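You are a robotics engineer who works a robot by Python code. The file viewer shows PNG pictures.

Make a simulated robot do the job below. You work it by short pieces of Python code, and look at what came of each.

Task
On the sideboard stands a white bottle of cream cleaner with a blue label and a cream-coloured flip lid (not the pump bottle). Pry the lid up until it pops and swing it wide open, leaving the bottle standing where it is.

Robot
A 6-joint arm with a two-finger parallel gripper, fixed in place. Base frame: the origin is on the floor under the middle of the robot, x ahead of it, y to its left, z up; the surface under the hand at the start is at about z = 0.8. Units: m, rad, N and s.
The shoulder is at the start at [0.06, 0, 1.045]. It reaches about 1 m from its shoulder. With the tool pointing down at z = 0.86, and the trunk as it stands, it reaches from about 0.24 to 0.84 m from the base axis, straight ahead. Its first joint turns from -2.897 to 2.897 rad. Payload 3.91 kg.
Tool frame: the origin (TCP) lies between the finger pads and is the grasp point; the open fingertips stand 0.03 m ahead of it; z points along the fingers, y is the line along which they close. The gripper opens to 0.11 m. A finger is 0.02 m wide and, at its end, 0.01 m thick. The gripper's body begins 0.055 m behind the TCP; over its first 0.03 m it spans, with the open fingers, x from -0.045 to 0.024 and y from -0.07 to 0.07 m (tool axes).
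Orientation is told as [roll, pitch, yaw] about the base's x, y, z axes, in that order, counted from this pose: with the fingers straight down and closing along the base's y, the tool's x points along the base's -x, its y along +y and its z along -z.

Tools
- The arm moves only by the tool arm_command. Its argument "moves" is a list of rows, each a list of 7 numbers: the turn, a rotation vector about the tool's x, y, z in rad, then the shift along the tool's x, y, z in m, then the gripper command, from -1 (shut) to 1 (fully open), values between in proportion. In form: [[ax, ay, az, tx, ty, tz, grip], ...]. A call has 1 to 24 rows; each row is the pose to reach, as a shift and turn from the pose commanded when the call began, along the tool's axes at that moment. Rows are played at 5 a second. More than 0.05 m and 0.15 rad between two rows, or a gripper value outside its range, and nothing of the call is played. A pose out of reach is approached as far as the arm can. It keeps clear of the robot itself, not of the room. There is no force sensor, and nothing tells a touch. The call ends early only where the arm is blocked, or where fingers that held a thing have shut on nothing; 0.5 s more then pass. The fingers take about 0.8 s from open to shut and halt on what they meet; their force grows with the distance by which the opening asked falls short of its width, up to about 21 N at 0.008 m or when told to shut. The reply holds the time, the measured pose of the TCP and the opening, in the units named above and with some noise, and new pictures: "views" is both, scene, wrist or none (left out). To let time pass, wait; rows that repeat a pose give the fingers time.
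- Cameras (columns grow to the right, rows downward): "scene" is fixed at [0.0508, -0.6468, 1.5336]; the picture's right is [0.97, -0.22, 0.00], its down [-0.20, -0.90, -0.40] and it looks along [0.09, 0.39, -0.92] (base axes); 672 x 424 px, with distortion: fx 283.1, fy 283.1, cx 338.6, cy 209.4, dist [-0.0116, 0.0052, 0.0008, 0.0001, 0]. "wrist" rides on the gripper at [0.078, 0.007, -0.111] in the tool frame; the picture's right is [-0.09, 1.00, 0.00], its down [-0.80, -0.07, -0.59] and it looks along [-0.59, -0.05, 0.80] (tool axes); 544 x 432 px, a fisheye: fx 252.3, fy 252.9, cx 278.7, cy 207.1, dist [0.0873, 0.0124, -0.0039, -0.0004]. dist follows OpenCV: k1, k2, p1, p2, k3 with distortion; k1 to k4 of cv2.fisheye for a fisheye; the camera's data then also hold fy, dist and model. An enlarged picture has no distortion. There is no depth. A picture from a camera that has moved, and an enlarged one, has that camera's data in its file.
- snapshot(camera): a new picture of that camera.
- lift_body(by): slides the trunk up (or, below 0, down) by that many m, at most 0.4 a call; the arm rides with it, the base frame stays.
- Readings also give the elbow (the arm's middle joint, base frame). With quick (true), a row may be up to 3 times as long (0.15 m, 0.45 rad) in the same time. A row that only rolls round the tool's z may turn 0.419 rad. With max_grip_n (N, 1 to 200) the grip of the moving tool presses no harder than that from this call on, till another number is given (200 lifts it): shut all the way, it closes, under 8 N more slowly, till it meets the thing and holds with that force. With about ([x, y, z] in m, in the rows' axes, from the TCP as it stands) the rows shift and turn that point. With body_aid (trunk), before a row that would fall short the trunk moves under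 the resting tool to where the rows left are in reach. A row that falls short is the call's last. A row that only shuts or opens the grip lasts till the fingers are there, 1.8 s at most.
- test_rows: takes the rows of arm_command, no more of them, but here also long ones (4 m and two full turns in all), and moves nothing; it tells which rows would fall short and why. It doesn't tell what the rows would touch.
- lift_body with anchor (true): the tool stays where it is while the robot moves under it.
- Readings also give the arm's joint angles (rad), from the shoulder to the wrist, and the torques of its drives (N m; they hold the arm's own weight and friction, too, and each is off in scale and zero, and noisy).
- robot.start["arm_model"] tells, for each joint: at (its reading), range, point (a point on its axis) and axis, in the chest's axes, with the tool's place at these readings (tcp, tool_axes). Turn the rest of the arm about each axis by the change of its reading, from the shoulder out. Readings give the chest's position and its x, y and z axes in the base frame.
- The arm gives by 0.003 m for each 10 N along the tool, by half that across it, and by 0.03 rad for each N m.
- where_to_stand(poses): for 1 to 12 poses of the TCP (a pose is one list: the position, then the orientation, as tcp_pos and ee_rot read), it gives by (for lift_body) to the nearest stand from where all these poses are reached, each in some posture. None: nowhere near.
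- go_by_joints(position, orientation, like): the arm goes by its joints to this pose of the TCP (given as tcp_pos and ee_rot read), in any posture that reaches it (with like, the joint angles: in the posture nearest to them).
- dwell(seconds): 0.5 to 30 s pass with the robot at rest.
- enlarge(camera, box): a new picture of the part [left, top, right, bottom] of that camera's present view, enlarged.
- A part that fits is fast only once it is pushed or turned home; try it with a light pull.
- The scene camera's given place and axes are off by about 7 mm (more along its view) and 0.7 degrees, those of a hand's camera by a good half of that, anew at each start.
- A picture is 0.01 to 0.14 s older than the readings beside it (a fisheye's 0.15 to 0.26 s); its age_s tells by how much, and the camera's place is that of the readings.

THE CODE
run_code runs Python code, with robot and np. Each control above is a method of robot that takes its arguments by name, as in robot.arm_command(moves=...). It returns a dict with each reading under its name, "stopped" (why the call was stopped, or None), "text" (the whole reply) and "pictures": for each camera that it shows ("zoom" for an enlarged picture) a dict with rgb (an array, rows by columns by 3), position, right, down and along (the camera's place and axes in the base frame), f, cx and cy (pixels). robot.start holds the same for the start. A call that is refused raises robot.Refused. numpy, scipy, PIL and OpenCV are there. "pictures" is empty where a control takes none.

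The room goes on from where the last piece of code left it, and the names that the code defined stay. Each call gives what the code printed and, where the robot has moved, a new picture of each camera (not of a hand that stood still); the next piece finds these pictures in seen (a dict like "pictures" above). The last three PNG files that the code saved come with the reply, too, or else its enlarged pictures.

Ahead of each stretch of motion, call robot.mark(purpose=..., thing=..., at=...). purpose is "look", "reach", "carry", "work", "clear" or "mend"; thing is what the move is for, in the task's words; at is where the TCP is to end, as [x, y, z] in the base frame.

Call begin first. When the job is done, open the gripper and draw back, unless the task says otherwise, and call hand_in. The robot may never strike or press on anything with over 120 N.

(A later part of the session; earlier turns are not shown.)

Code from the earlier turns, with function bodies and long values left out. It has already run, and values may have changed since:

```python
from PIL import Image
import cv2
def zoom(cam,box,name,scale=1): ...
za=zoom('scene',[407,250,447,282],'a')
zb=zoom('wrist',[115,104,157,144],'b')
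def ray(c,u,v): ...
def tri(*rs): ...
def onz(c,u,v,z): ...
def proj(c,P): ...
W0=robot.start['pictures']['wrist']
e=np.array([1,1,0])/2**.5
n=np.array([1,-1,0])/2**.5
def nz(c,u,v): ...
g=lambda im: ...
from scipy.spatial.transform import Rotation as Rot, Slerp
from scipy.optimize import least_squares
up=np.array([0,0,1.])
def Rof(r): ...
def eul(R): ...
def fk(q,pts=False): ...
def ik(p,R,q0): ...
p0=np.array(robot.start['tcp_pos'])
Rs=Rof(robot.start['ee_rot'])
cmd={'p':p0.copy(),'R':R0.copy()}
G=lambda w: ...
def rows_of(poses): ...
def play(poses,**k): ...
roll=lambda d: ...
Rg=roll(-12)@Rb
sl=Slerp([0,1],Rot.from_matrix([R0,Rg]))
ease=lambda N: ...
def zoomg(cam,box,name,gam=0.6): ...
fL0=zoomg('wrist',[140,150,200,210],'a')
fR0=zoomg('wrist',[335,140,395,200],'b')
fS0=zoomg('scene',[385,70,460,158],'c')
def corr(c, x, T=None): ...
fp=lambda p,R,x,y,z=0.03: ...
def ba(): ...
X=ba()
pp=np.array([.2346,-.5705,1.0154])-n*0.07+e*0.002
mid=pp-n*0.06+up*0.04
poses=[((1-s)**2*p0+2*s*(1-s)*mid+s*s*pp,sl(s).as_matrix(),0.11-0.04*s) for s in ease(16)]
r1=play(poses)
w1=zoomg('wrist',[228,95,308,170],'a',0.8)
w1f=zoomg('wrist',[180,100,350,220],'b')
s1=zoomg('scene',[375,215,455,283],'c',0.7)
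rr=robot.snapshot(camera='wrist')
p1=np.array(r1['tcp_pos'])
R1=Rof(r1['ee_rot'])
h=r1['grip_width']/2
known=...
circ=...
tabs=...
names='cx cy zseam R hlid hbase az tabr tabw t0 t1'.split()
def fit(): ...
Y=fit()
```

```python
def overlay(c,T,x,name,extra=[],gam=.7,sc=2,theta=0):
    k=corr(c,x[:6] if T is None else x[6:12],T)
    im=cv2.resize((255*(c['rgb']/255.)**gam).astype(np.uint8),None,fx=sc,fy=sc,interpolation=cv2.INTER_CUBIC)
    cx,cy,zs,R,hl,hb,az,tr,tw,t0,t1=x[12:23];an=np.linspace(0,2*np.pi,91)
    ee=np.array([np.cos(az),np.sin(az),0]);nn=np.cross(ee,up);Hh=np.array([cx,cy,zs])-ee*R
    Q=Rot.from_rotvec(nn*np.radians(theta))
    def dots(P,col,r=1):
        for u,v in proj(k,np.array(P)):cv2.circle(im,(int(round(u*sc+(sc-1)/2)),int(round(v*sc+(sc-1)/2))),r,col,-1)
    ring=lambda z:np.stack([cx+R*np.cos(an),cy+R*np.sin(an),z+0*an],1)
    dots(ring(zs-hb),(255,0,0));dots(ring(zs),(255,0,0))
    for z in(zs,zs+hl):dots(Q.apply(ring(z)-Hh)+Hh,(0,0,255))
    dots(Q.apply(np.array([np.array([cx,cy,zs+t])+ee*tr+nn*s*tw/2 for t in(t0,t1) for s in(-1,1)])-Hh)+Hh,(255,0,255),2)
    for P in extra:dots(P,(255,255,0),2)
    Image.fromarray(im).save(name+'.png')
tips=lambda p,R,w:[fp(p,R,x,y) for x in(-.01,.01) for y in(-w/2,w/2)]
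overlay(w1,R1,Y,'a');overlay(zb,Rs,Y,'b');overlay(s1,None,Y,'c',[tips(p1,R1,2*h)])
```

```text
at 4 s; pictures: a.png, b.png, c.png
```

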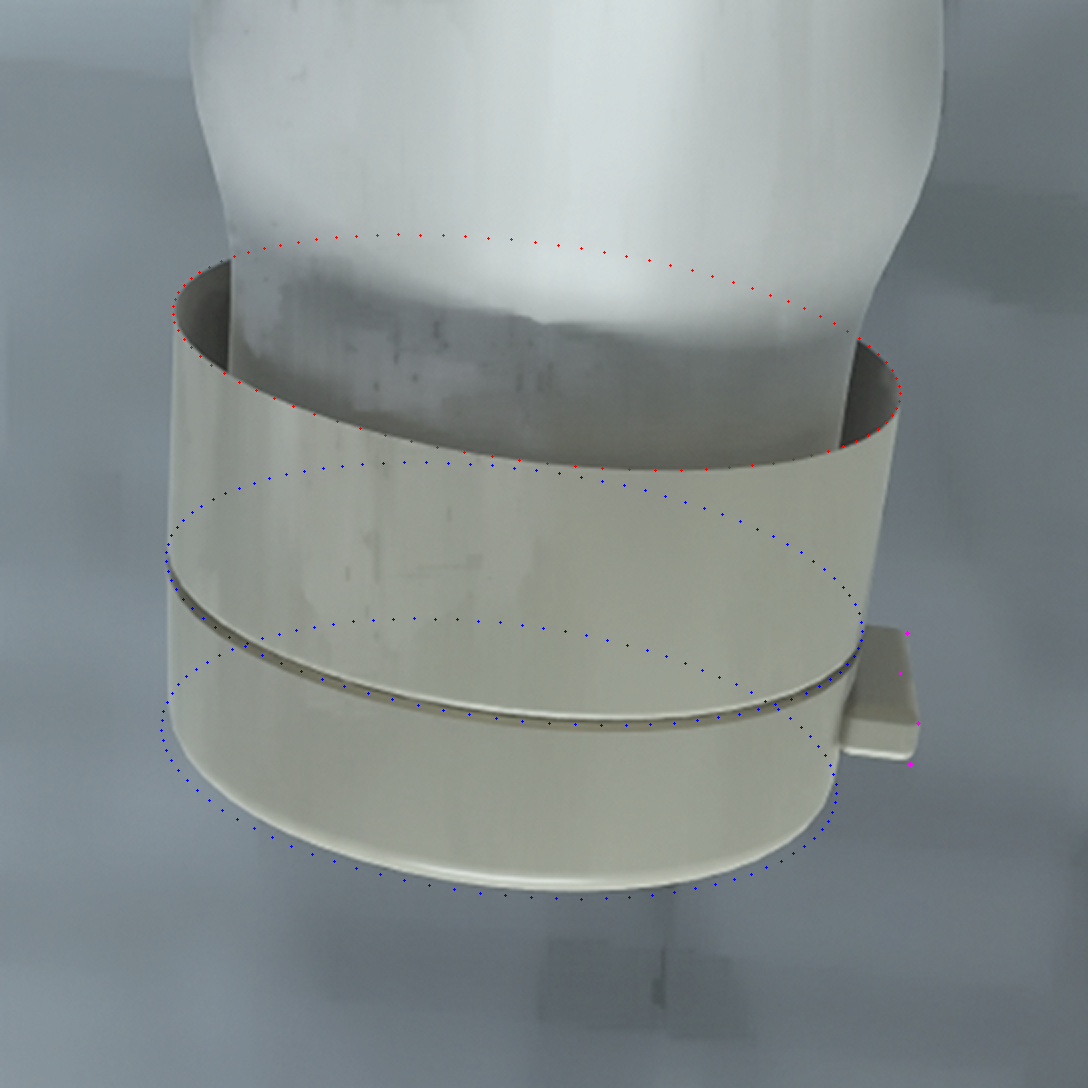

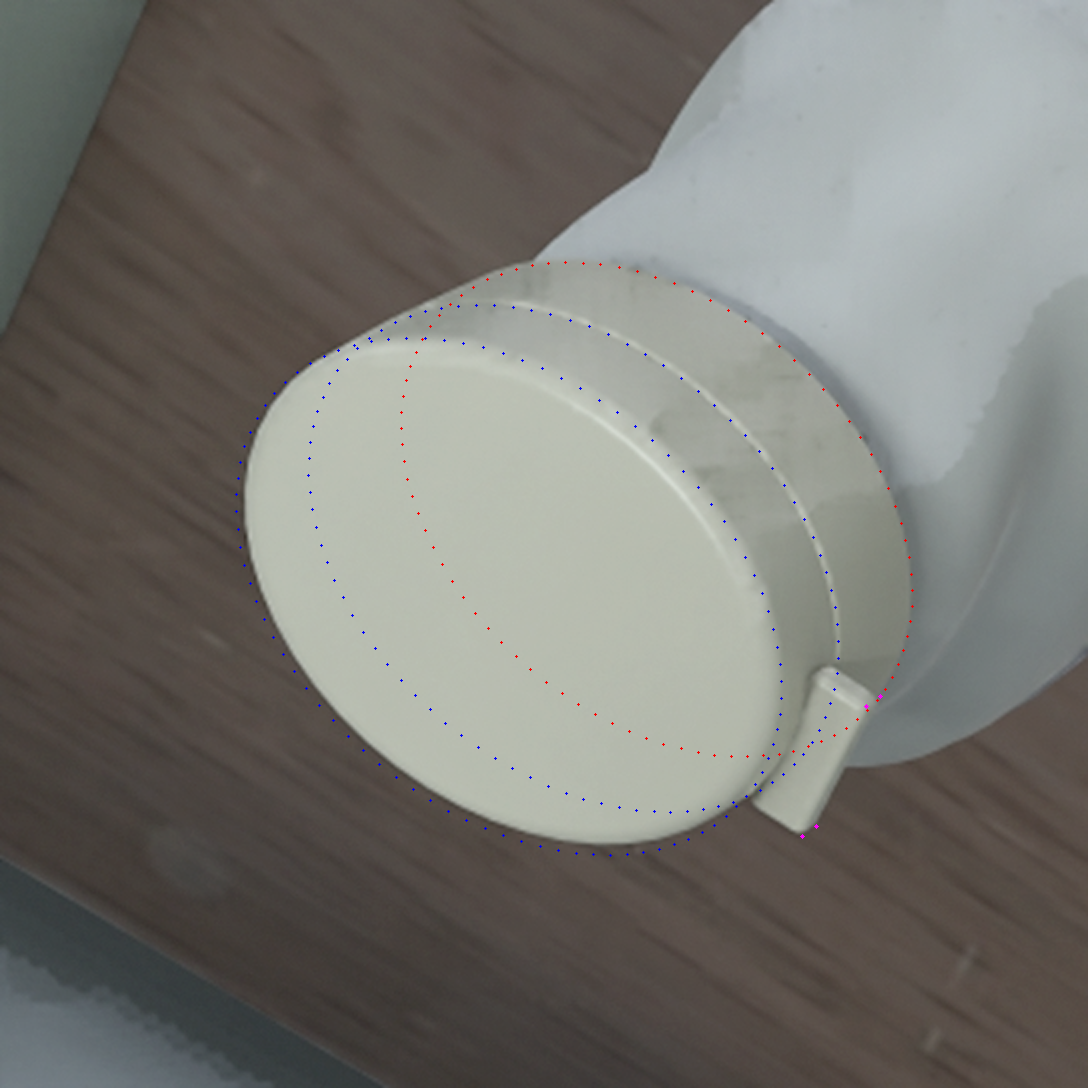

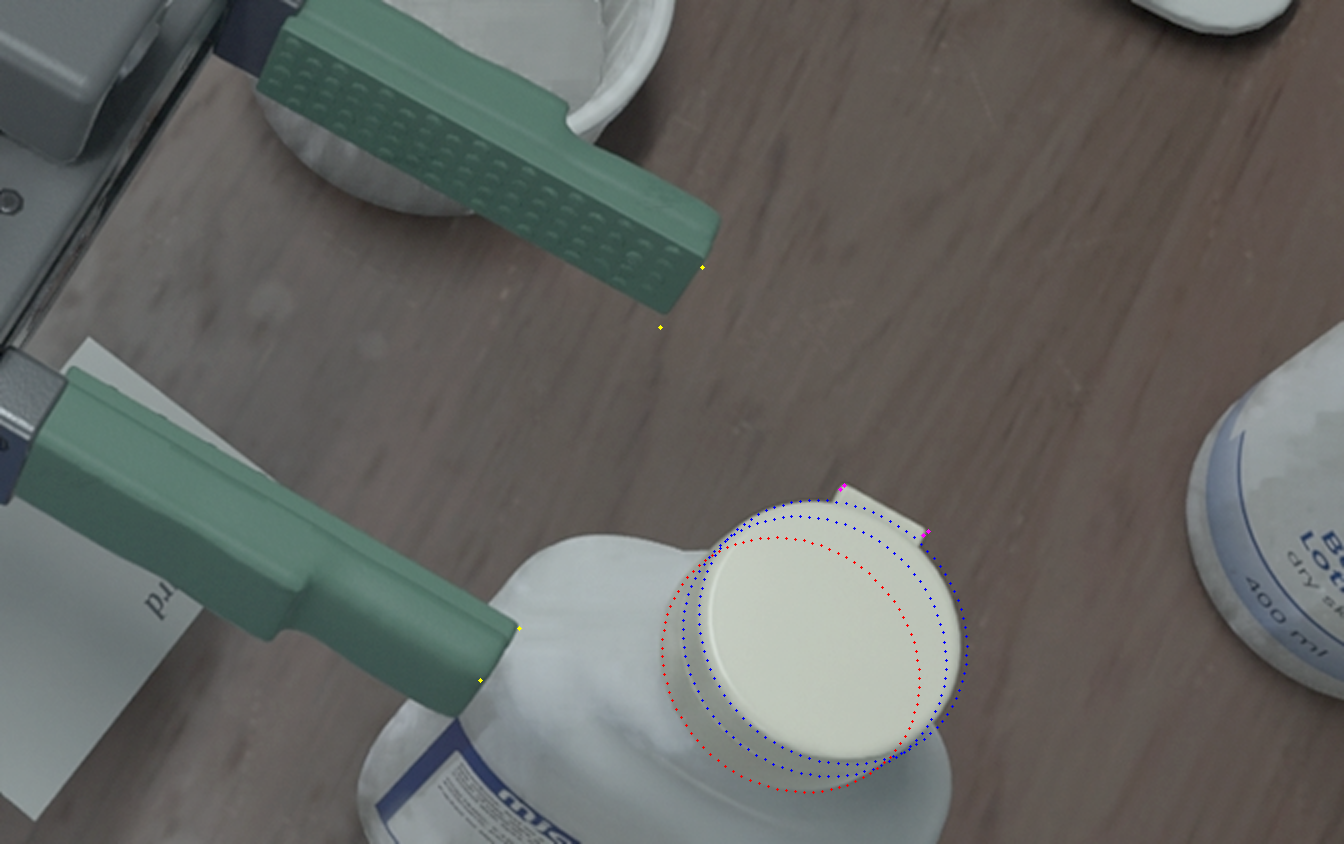

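```python
Cs=np.array([Y[12],Y[13],Y[14]]);H=Cs-e*0.0197
goal=H+e*0.0225+up*0.0105-n*0.014
off=np.array([-0.0008,0.0003,0.0007])
pa=cmd['p'].copy();pb=goal-off
robot.mark(purpose='reach',thing='flip lid of the cream cleaner bottle',at=[float(v) for v in goal])
r2=play([(pa+(pb-pa)*s,Rg,0.07-0.016*s) for s in ease(6)])
p2=np.array(r2['tcp_pos']);R2=Rof(r2['ee_rot']);print(goal,p2)
w2=zoomg('wrist',[200,135,330,240],'a',0.7);s2=zoomg('scene',[400,240,450,285],'c',0.7)
edge=lambda p,R,w:[fp(p,R,x,y,z) for x in(-.01,.01) for y in(-w/2,w/2) for z in (0,.014,.03)]
overlay(w2,R2,Y,'a',[edge(p2,R2,r2['grip_width'])]);overlay(s2,None,Y,'c',[edge(p2,R2,r2['grip_width'])])
```

```text
time: 5.9
tcp_pos: [0.2254, -0.5604, 1.0168]
ee_rot: [-1.587, -1.362, 0.806]
grip_width: 0.054
joint angles: [1.613, 0.841, 0.0, 1.682, 2.213, 1.173, -2.869]
joint torques: [-0.15, -19.71, -0.54, -4.58, 0.53, 0.82, 0.02]
elbow: [0.0519, -0.2864, 1.3704]
joints allow a turn about the tool's z of: [5.76, 0.0]
trunk travel left (down, up): [-0.46, 0.08]
chest position: [-0.0004, -0.0023, 1.0444]
chest axes: [[1.0, 0.0, 0.0005], [0.0, 1.0, 0.0019], [-0.0005, -0.0019, 1.0]]
err [-0.0012 -0.0002  0.0011] [-0.0019 -0.0029  0.0048]
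[ 0.2257803  -0.55991622  1.01640836] [ 0.2254 -0.5604  1.0168]
a 1014.7 331.0 355.1
c 2653.4 -474.9 -287.1
at 6 s; pictures: scene, wrist, a.png, c.png
```

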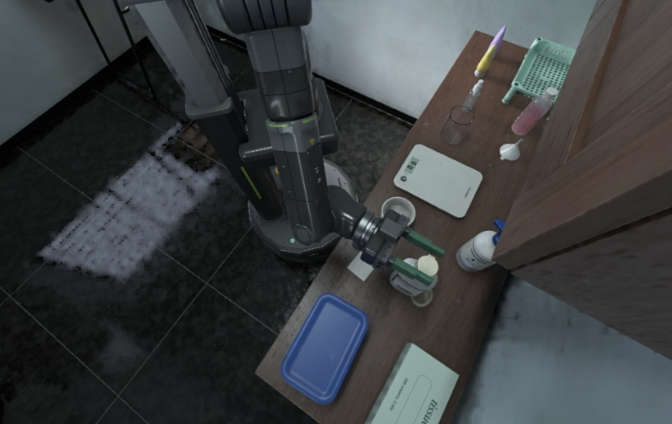

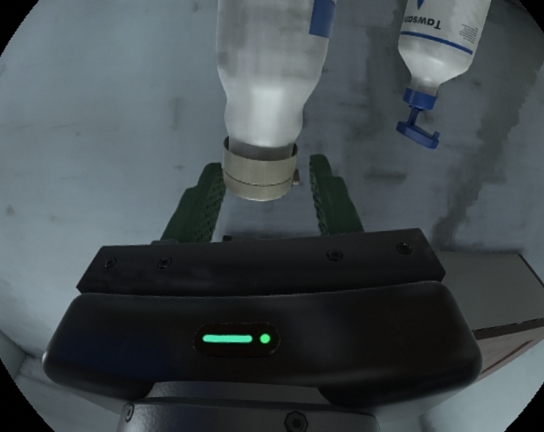

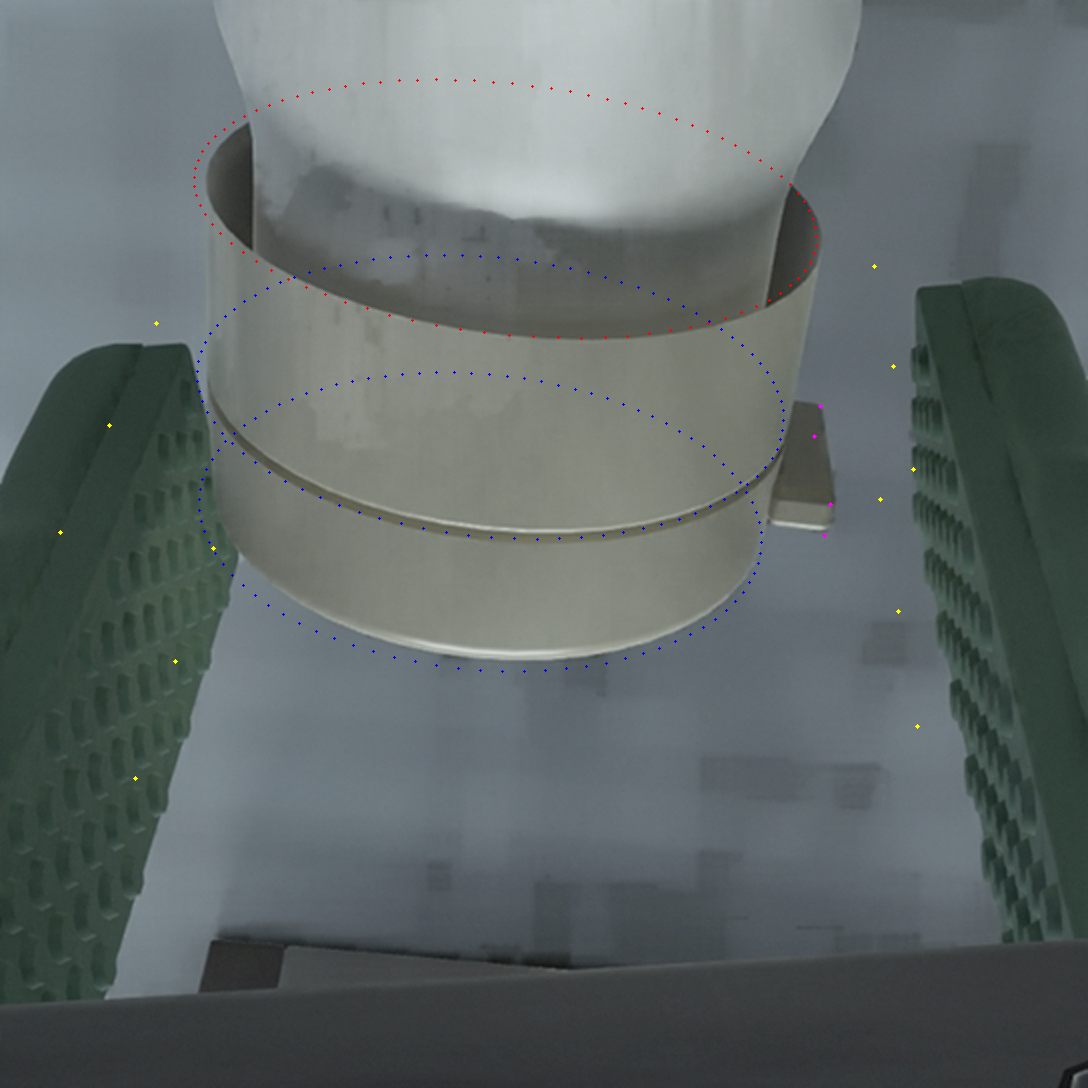

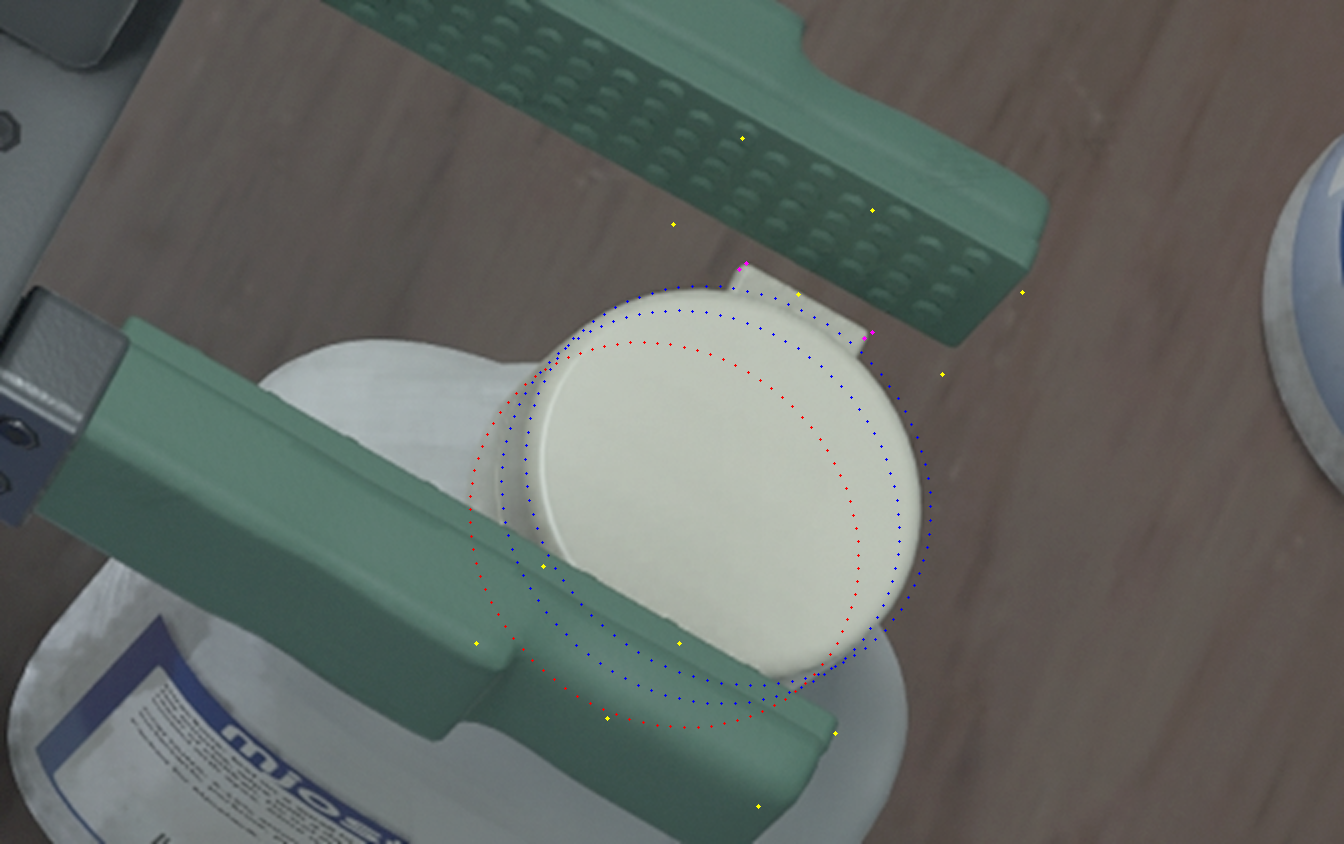

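```python
for c,T,P,uv in known:
    k=corr(c,Y[:6] if T is None else Y[6:12],T);d=(P-k['position'])@k['along']
    print(((np.array(uv)-proj(k,P)[0])*d/k['f']*1000).round(1))
for c,p,R in((W0,p0,Rs),(w1,p1,R1),(w2,p2,R2)):print((R.T@(c['position']-p)).round(4),(R.T@c['along']).round(4),(R.T@c['right']).round(4))
w2l=zoomg('wrist',[185,150,255,240],'a',0.5);w2r=zoomg('wrist',[280,145,350,235],'b',0.5)
```

```text
[-0.4  0.5]
[-1.  -0.3]
[-0.5  0.4]
[-0.4 -0.6]
[-0.1  0.2]
[-0.6  0.3]
[0.3 0.3]
[-0.2 -0.4]
[0.5 0.3]
[ 0.3 -0.7]
[ 1.3 -1.6]
[ 0.4 -1.4]
[-0.  -0.8]
[ 0.0802  0.0055 -0.1113] [-0.5928 -0.054   0.8035] [-0.0876  0.9962  0.0024]
[ 0.0801  0.006  -0.1109] [-0.5931 -0.0529  0.8033] [-8.800e-02  9.961e-01  6.000e-04]
[ 0.0788  0.0087 -0.1117] [-0.5927 -0.0551  0.8035] [-0.0894  0.9961  0.0024]
a 1462.4 625.3 345.7
b 1481.1 51.3 376.6
at 6 s; pictures: a.png, b.png
```

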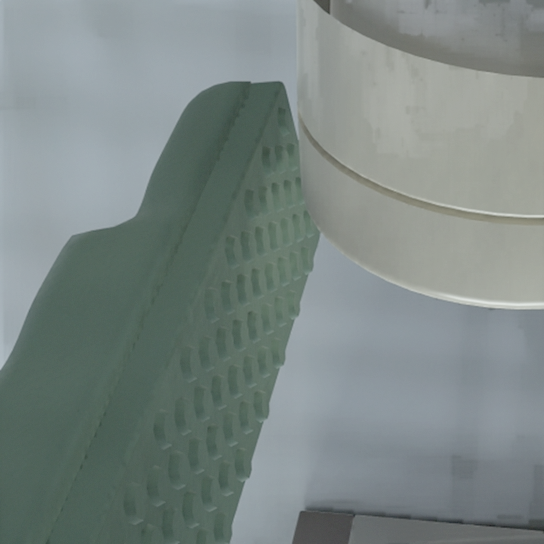

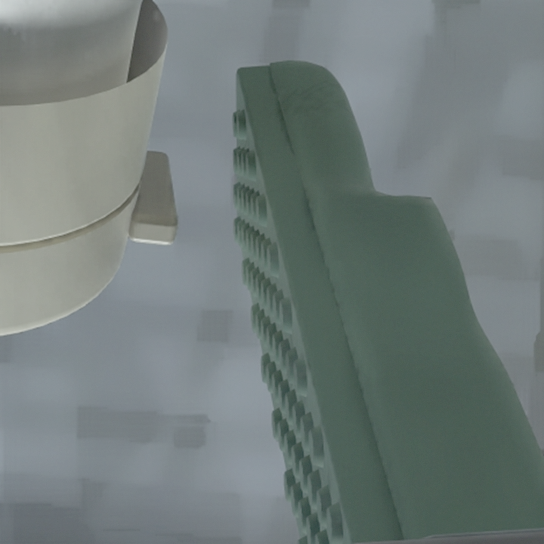

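```python
Mc=lambda c:np.stack([c['right'],c['down'],c['along']],1)
Rtc=Rot.from_matrix([R.T@Mc(c) for c,R in((W0,Rs),(w1,R1),(w2,R2))]).mean().as_matrix()
def tool(c):
    R=Rot.from_matrix(Mc(c)@Rtc.T).as_matrix();return c['position']-R@np.array([.0784,.007,-.1112]),R
(q0,T0),(q1,T1),(q2,T2)=tool(W0),tool(w1),tool(w2)
print(q0-p0,q1-pp,q2-pb)
h0,h1,h2=.055+.0004,.035+.0004,.027+.0004;xw=.0097
known=[(fL0,Rs,fp(q0,T0,xw,-h0),(370,177)),(fL0,Rs,fp(q0,T0,-xw,-h0),(439,375)),(fR0,Rs,fp(q0,T0,xw,h0),(171,139)),(fR0,Rs,fp(q0,T0,-xw,h0),(146,360)),
 (fS0,None,fp(q0,T0,xw,h0),(208,103)),(fS0,None,fp(q0,T0,-xw,h0),(263,93)),
 (w1f,R1,fp(q1,T1,xw,-h1),(104,292)),(w1f,R1,fp(q1,T1,-xw,-h1),(125,371)),(w1f,R1,fp(q1,T1,xw,h1),(454,265)),(w1f,R1,fp(q1,T1,-xw,h1),(450.5,346)),
 (s1,None,fp(q1,T1,xw,h1),(334,158)),(s1,None,fp(q1,T1,-xw,h1),(352,129)),(s1,None,fp(q1,T1,-xw,-h1),(259,311)),
 (w2l,R2,fp(q2,T2,xw,-h2),(283,82)),(w2l,R2,fp(q2,T2,-xw,-h2),(320,234)),(w2r,R2,fp(q2,T2,xw,h2),(237,68)),
 (s2,None,fp(q2,T2,xw,h2),(478,174.5)),(s2,None,fp(q2,T2,-xw,h2),(515.5,135)),(s2,None,fp(q2,T2,-xw,-h2),(419,357))]
circ=circ[:9]+[(w2,R2,'bot',[(103,90),(127,124),(180,152),(240,167),(300,169),(360,161),(400,140),(410,118),(124,61),(396,92)]),
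(w2,R2,'seam',[(104,194),(130,229),(180,255),(260,269),(320,265),(370,246),(390,228)]),
(w2,R2,'top',[(120,277),(170,313),(220,327),(270,330),(320,322),(360,302)])]
tabs=tabs[:8]+[(w2r,R2,-1,0,(178,226)),(w2r,R2,-1,1,(173,245)),(w2r,R2,1,0,(169,153))]
Y=fit()
Cs=Y[12:15].copy();Rr,hl,tr,t0=Y[15],Y[16],Y[19],Y[21];H=Cs-e*Rr
def rel(P,q,T):return (T.T@(P-q)*1000).round(1)
print('hinge',rel(H,q2,T2),'rear',rel(H+e*.0003+up*(hl-.001),q2,T2),'tab',rel(Cs+e*tr+up*(t0+.0002),q2,T2))
overlay(w2,R2,Y,'a',[edge(q2,T2,.054)]);overlay(s2,None,Y,'c',[edge(q2,T2,.054)])
```

```text
[-1.79760780e-03 -1.46324350e-03  6.37309119e-05] [-0.00169474 -0.00073618 -0.00068264] [-0.00054722  0.00121048  0.00031678]
cost 40.994627063860975 184 scene [ 0.0049  0.0094 -0.0002  0.0005 -0.0005  0.0054] wrist [-0.0043 -0.0031 -0.0068 -0.0024  0.0065  0.0012]
cx 0.2329 0.0002
cy -0.5727 0.0002
zseam 1.0044 0.0002
R 0.0198 0.0001
hlid 0.0099 0.0002
hbase 0.0135 0.0002
az 0.7971 0.0083
tabr 0.0232 0.0001
tabw 0.0138 0.0004
t0 0.0026 0.0003
t1 0.005 0.0003
hinge [ 16.5 -21.7  14.4] rear [  7.7 -23.3  14.4] tab [ 4.9 19.7 14.6]
at 6 s; pictures: a.png, c.png
```

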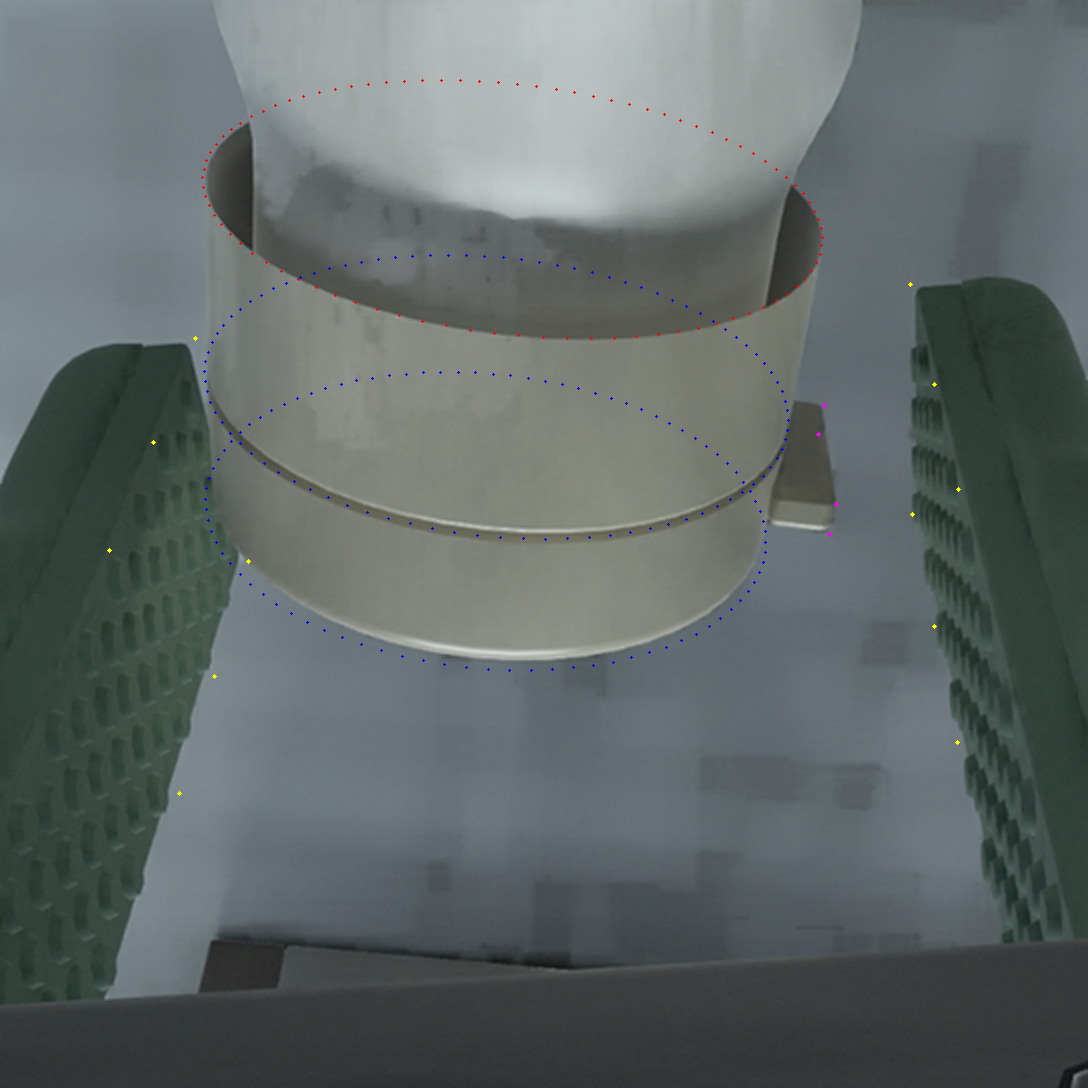

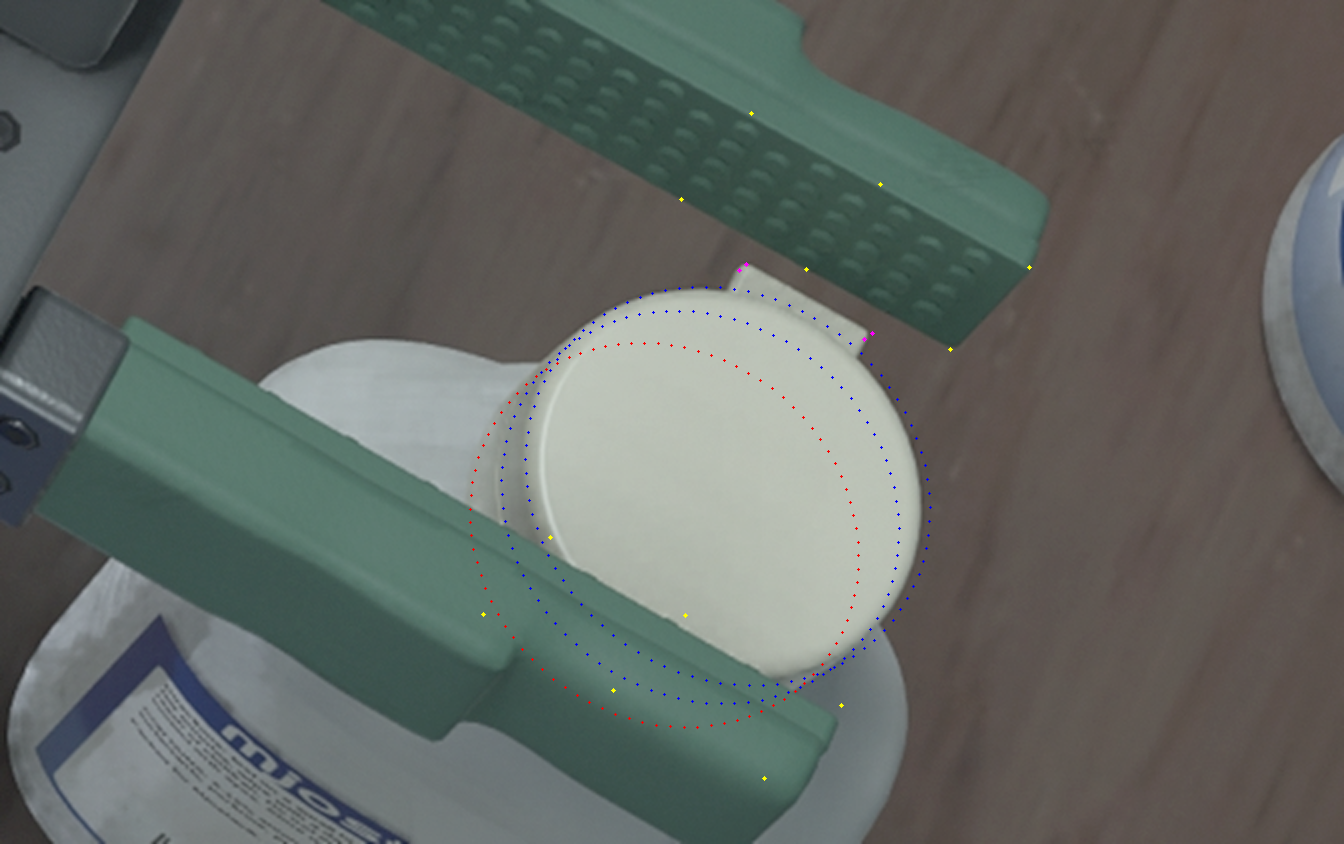

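```python
base0=zoomg('scene',[380,245,450,310],'base0')
pa=cmd['p'].copy();pb=pa+Rg@np.array([.0019,-.0018,0])
robot.mark(purpose='reach',thing='flip lid of the cream cleaner bottle',at=[float(v) for v in pb])
r3=play([((pa+pb)/2,Rg,.051),(pb,Rg,.047),(pb,Rg,.041),(pb,Rg,.031)])
def look(theta=0,wbox=[195,120,335,240],sbox=[385,240,455,305]):
    w=zoomg('wrist',wbox,'a');s=zoomg('scene',sbox,'c');q,T=tool(w)
    overlay(w,T,Y,'a',theta=theta);overlay(s,None,Y,'c',theta=theta)
    print('true-cmd',((q-cmd['p'])*1000).round(1),'roll',np.degrees(Rot.from_matrix(T@Rg.T).as_rotvec()@n).round(2),'hinge in tool',rel(H,q,T))
    return w,s,q,T
w3,s3,q3,T3=look()
```

```text
base0 1833.9 -160.0 -230.6
time: 7.1
tcp_pos: [0.2258, -0.5623, 1.0148]
ee_rot: [-1.585, -1.364, 0.802]
grip_width: 0.0432
joint angles: [1.616, 0.846, 0.0, 1.677, 2.21, 1.175, -2.866]
joint torques: [0.75, -18.36, -0.48, -4.29, 0.51, 0.62, 0.0]
elbow: [0.0464, -0.2888, 1.3689]
joints allow a turn about the tool's z of: [5.76, 0.0]
trunk travel left (down, up): [-0.46, 0.08]
chest position: [-0.0004, -0.0021, 1.0445]
chest axes: [[1.0, 0.0, 0.0005], [0.0, 1.0, 0.0018], [-0.0005, -0.0018, 1.0]]
err [ 0.0007 -0.0006  0.0006] [-0.0002 -0.0039  0.0027]
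a 931.4 327.0 379.3
c 1836.2 -192.7 -198.7
true-cmd [-0.8  0.   0.5] roll 0.22 hinge in tool [ 14.5 -18.9  13.8]
at 7 s; pictures: scene, wrist, base0.png, a.png, c.png
```

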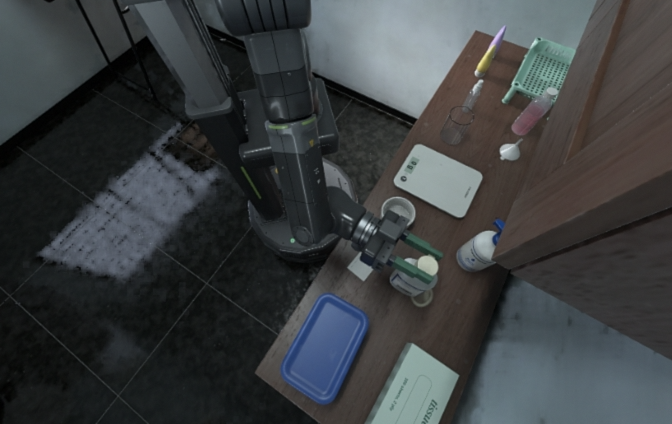

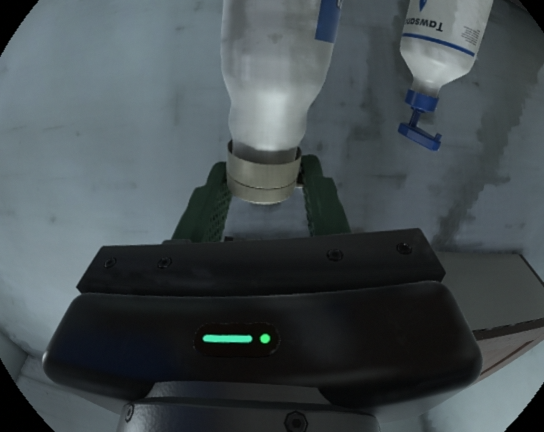

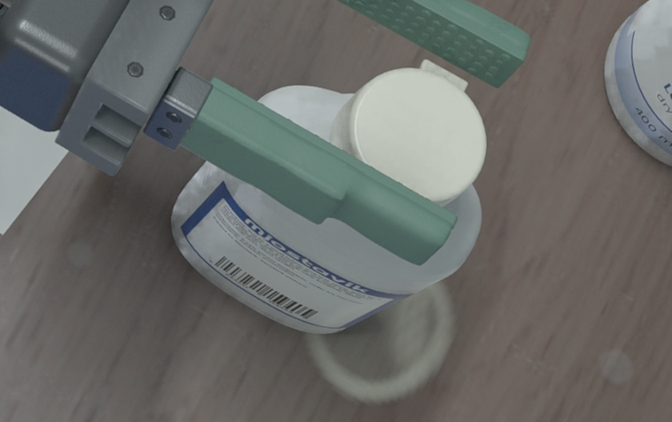

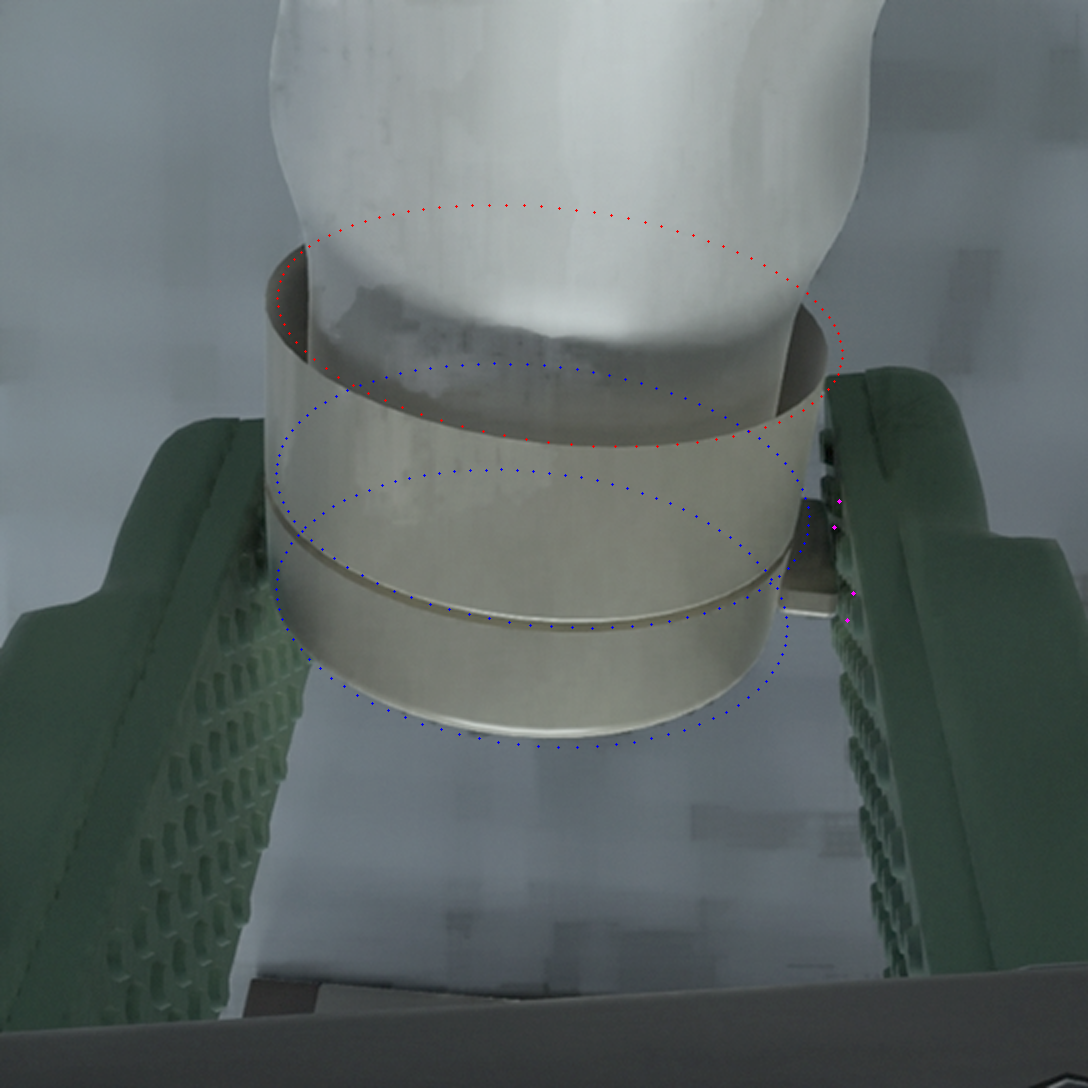

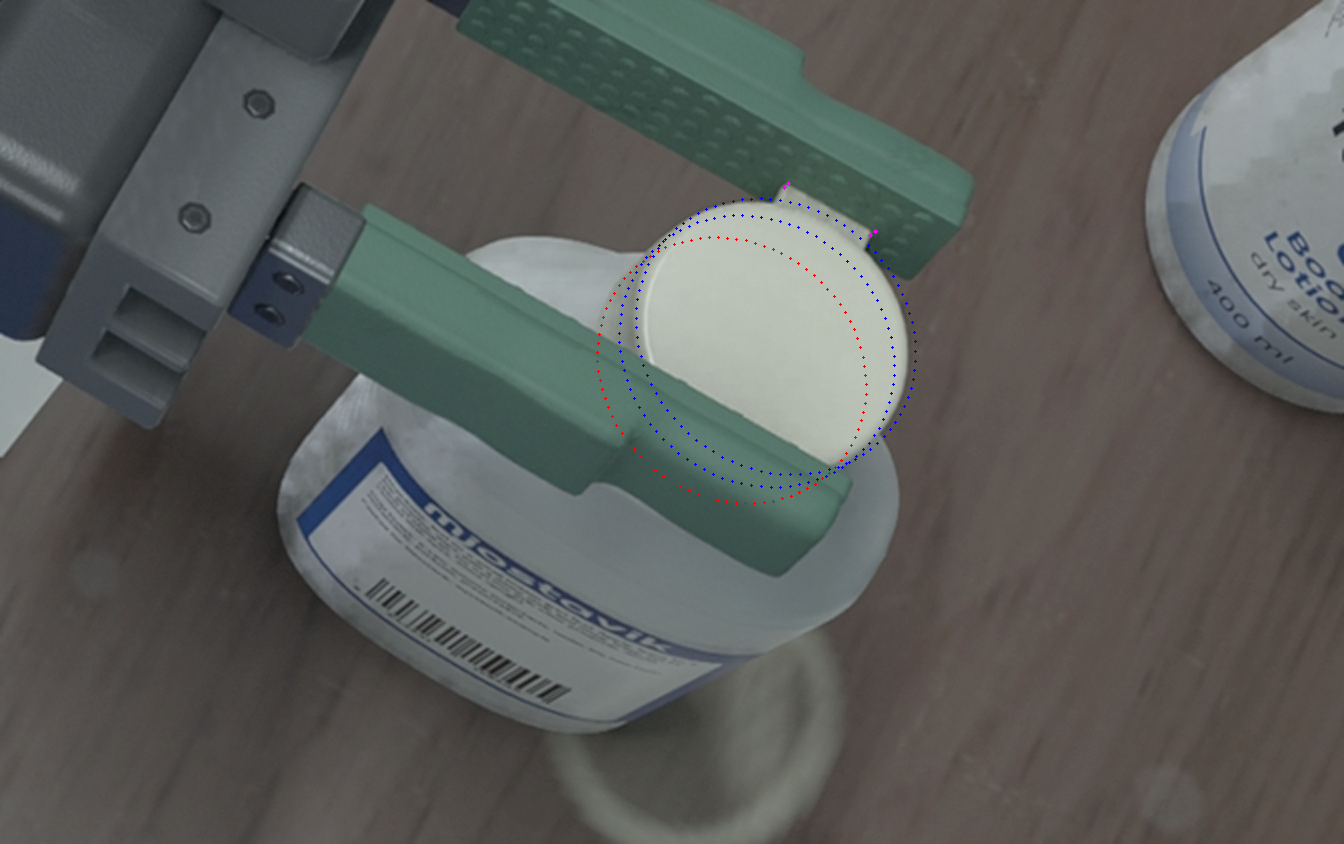

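```python
pg=cmd['p'].copy();ht=np.array([.0145,-.0199,.014]);Hc=pg+Rg@ht
def swing(th,dz=0,de=0,w=.031):
    R=roll(th)@Rg;return (Hc+up*dz+e*de-R@ht,R,w)
poses=[swing(0.7,-.0007),swing(2.5,-.001),swing(5,-.001),swing(8,-.001),swing(11,-.001)]
robot.mark(purpose='work',thing='flip lid of the cream cleaner bottle',at=[float(v) for v in poses[-1][0]])
r4=play(poses)
w4,s4,q4,T4=look(11)
```

```text
time: 8.5
tcp_pos: [0.2237, -0.5622, 1.0179]
ee_rot: [-1.701, -1.548, 0.919]
grip_width: 0.0432
joint angles: [1.618, 0.838, 0.0, 1.674, 2.203, 1.168, -2.669]
joint torques: [0.98, -18.62, -0.58, -4.16, 0.3, 0.15, 0.07]
elbow: [0.0471, -0.2875, 1.3726]
joints allow a turn about the tool's z of: [5.585, -0.349]
trunk travel left (down, up): [-0.46, 0.08]
chest position: [-0.0004, -0.002, 1.0444]
chest axes: [[1.0, 0.0, 0.0005], [0.0, 1.0, 0.0016], [-0.0005, -0.0016, 1.0]]
err [0.0003 0.0012 0.0006] [-0.0057  0.0015  0.0034]
a 931.4 327.0 379.3
c 1836.2 -192.7 -198.7
true-cmd [-0.3 -1.   1.6] roll 10.86 hinge in tool [ 14.9 -18.5  12.8]
at 9 s; pictures: scene, wrist, a.png, c.png
```

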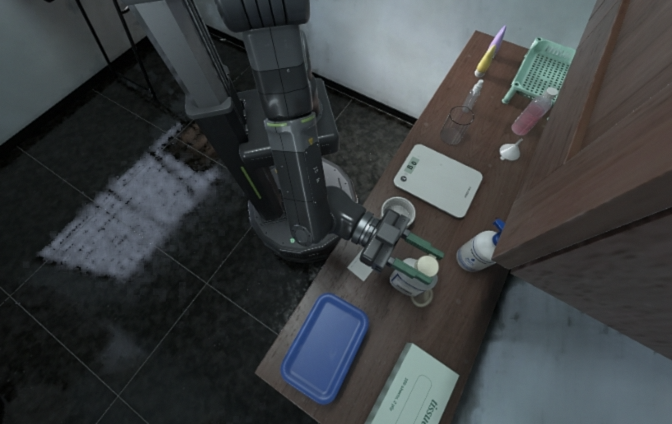

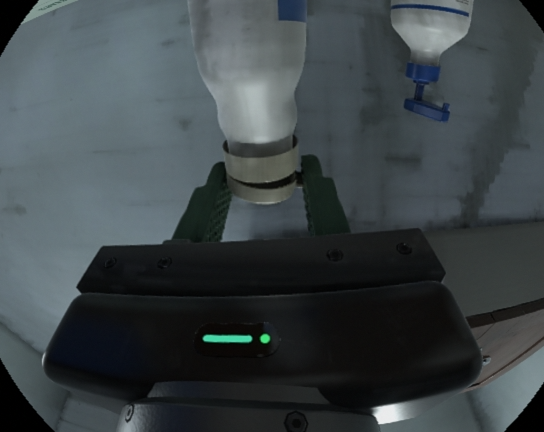

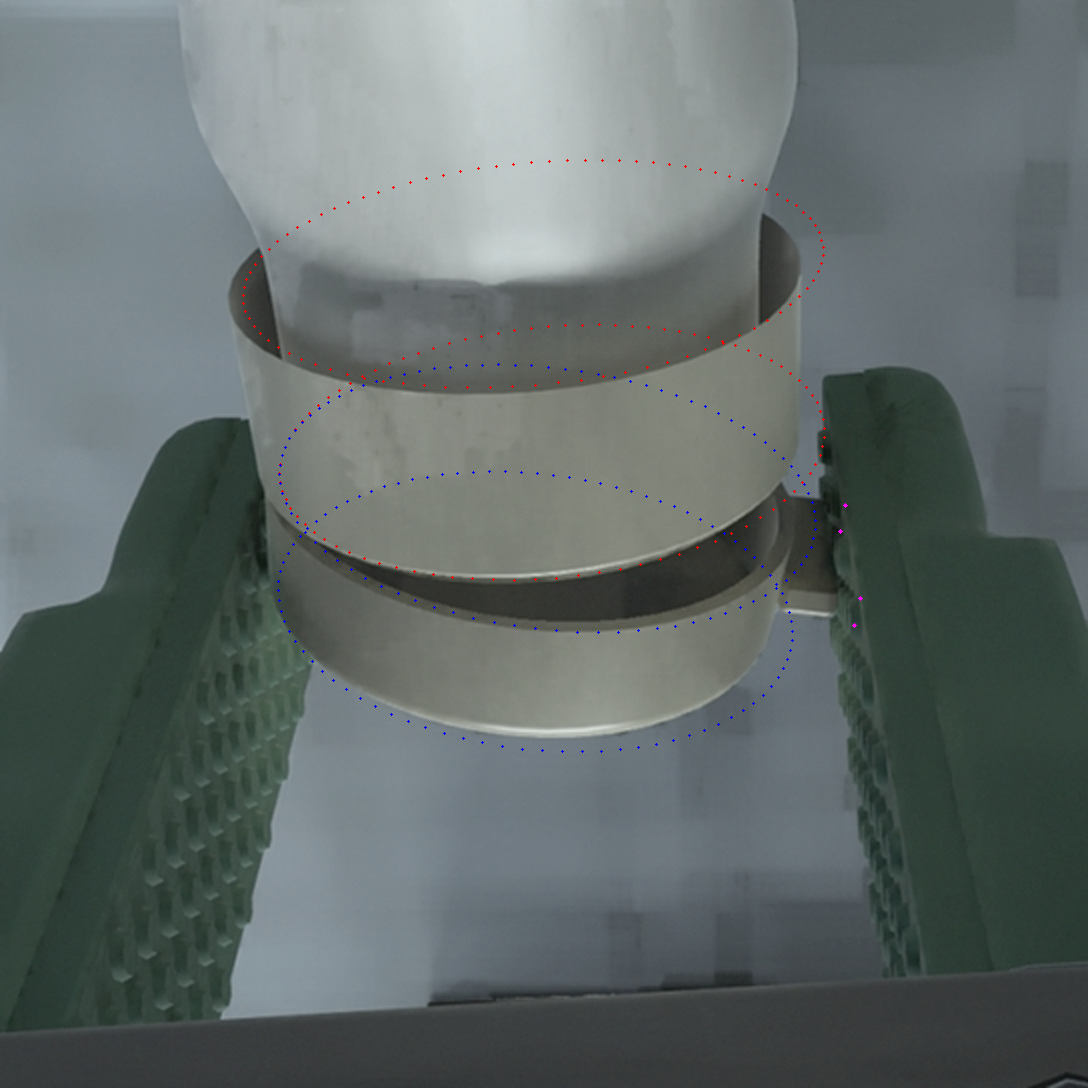

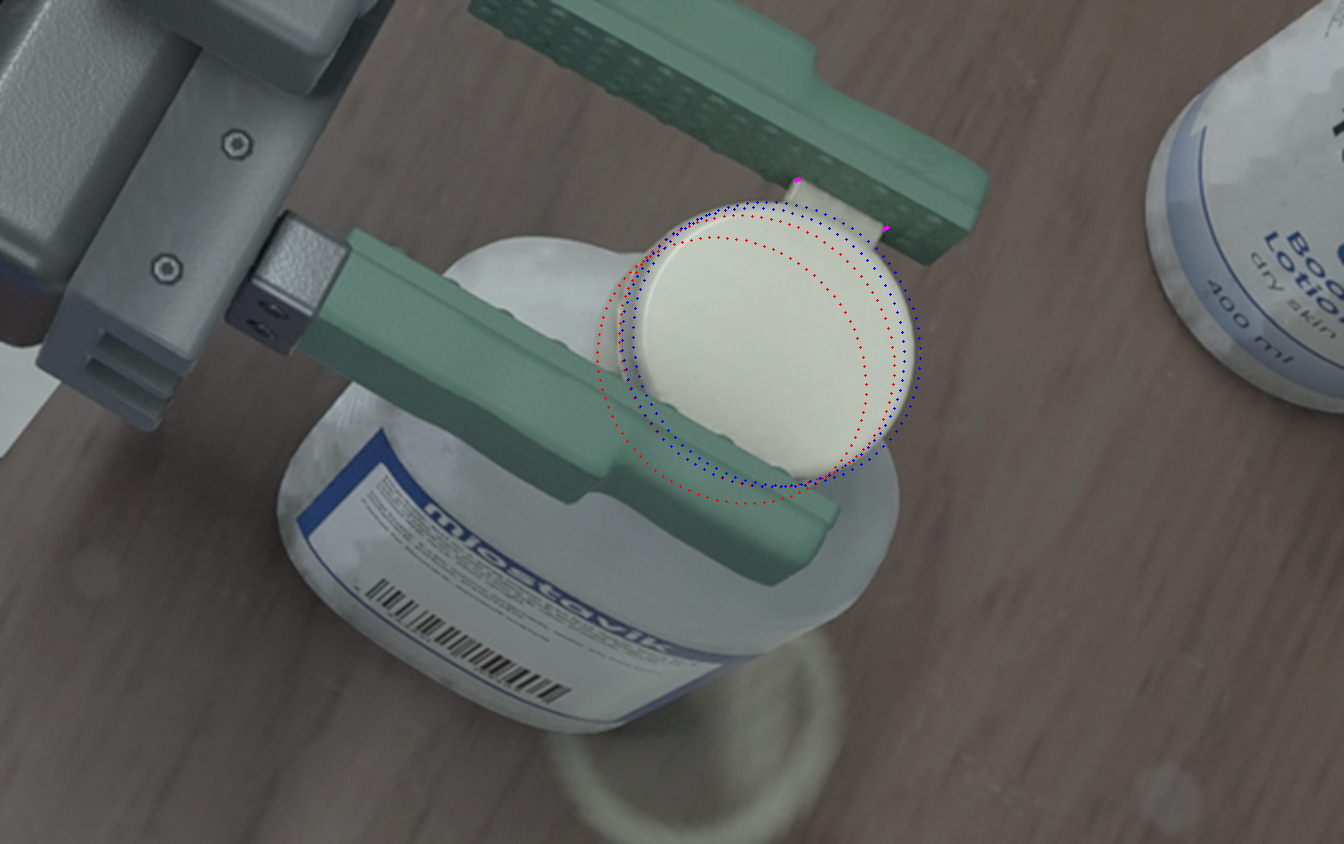

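```python
poses=[swing(11+(75-11)*s,-.001+.0007*s) for s in ease(9)]
robot.mark(purpose='work',thing='flip lid of the cream cleaner bottle',at=[float(v) for v in poses[-1][0]])
r5=play(poses)
w5,s5,q5,T5=look(75,[165,110,335,240])
```

```text
Traceback (most recent call last):
  File "code18", line 3, in <module>
    r5=play(poses)
  File "code6", line 7, in play
    r=robot.arm_command(moves=[[float(x) for x in w] for w in rows_of(poses)],**k)
Refused: row 4 steps farther than a row can; nothing moved
at 9 s; pictures: scene, wrist
```

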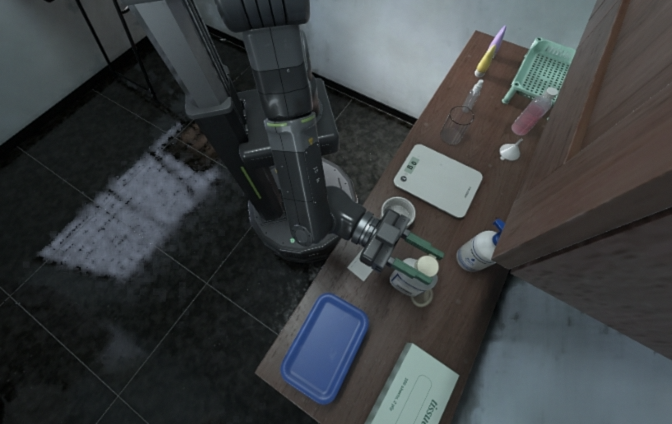

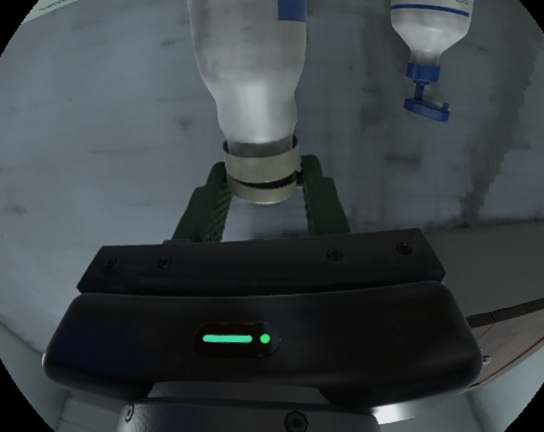

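```python
poses=[swing(11+(75-11)*s,-.001+.0007*s) for s in ease(11)]
robot.mark(purpose='work',thing='flip lid of the cream cleaner bottle',at=[float(v) for v in poses[-1][0]])
r5=play(poses)
w5,s5,q5,T5=look(75,[165,110,335,240])
```

```text
time: 11.1
tcp_pos: [0.2067, -0.5804, 1.03]
ee_rot: [1.574, -0.468, -2.357]
grip_width: 0.0432
joint angles: [1.649, 0.824, 0.0, 1.623, 2.152, 1.147, -1.475]
joint torques: [0.77, -17.2, -0.62, -3.41, 0.25, -0.04, -0.03]
elbow: [0.0396, -0.2798, 1.3725]
joints allow a turn about the tool's z of: [4.363, -1.396]
trunk travel left (down, up): [-0.46, 0.08]
chest position: [-0.0006, -0.0019, 1.0444]
chest axes: [[1.0, 0.0, 0.0007], [0.0, 1.0, 0.0015], [-0.0007, -0.0015, 1.0]]
err [ 0.0003 -0.      0.0018] [ 0.0003 -0.0043  0.0006]
a 747.8 368.3 377.5
c 1836.2 -192.7 -198.7
true-cmd [-1.   0.5  1.7] roll 75.21 hinge in tool [ 15.7 -20.7  14.3]
at 11 s; pictures: scene, wrist, a.png, c.png
```

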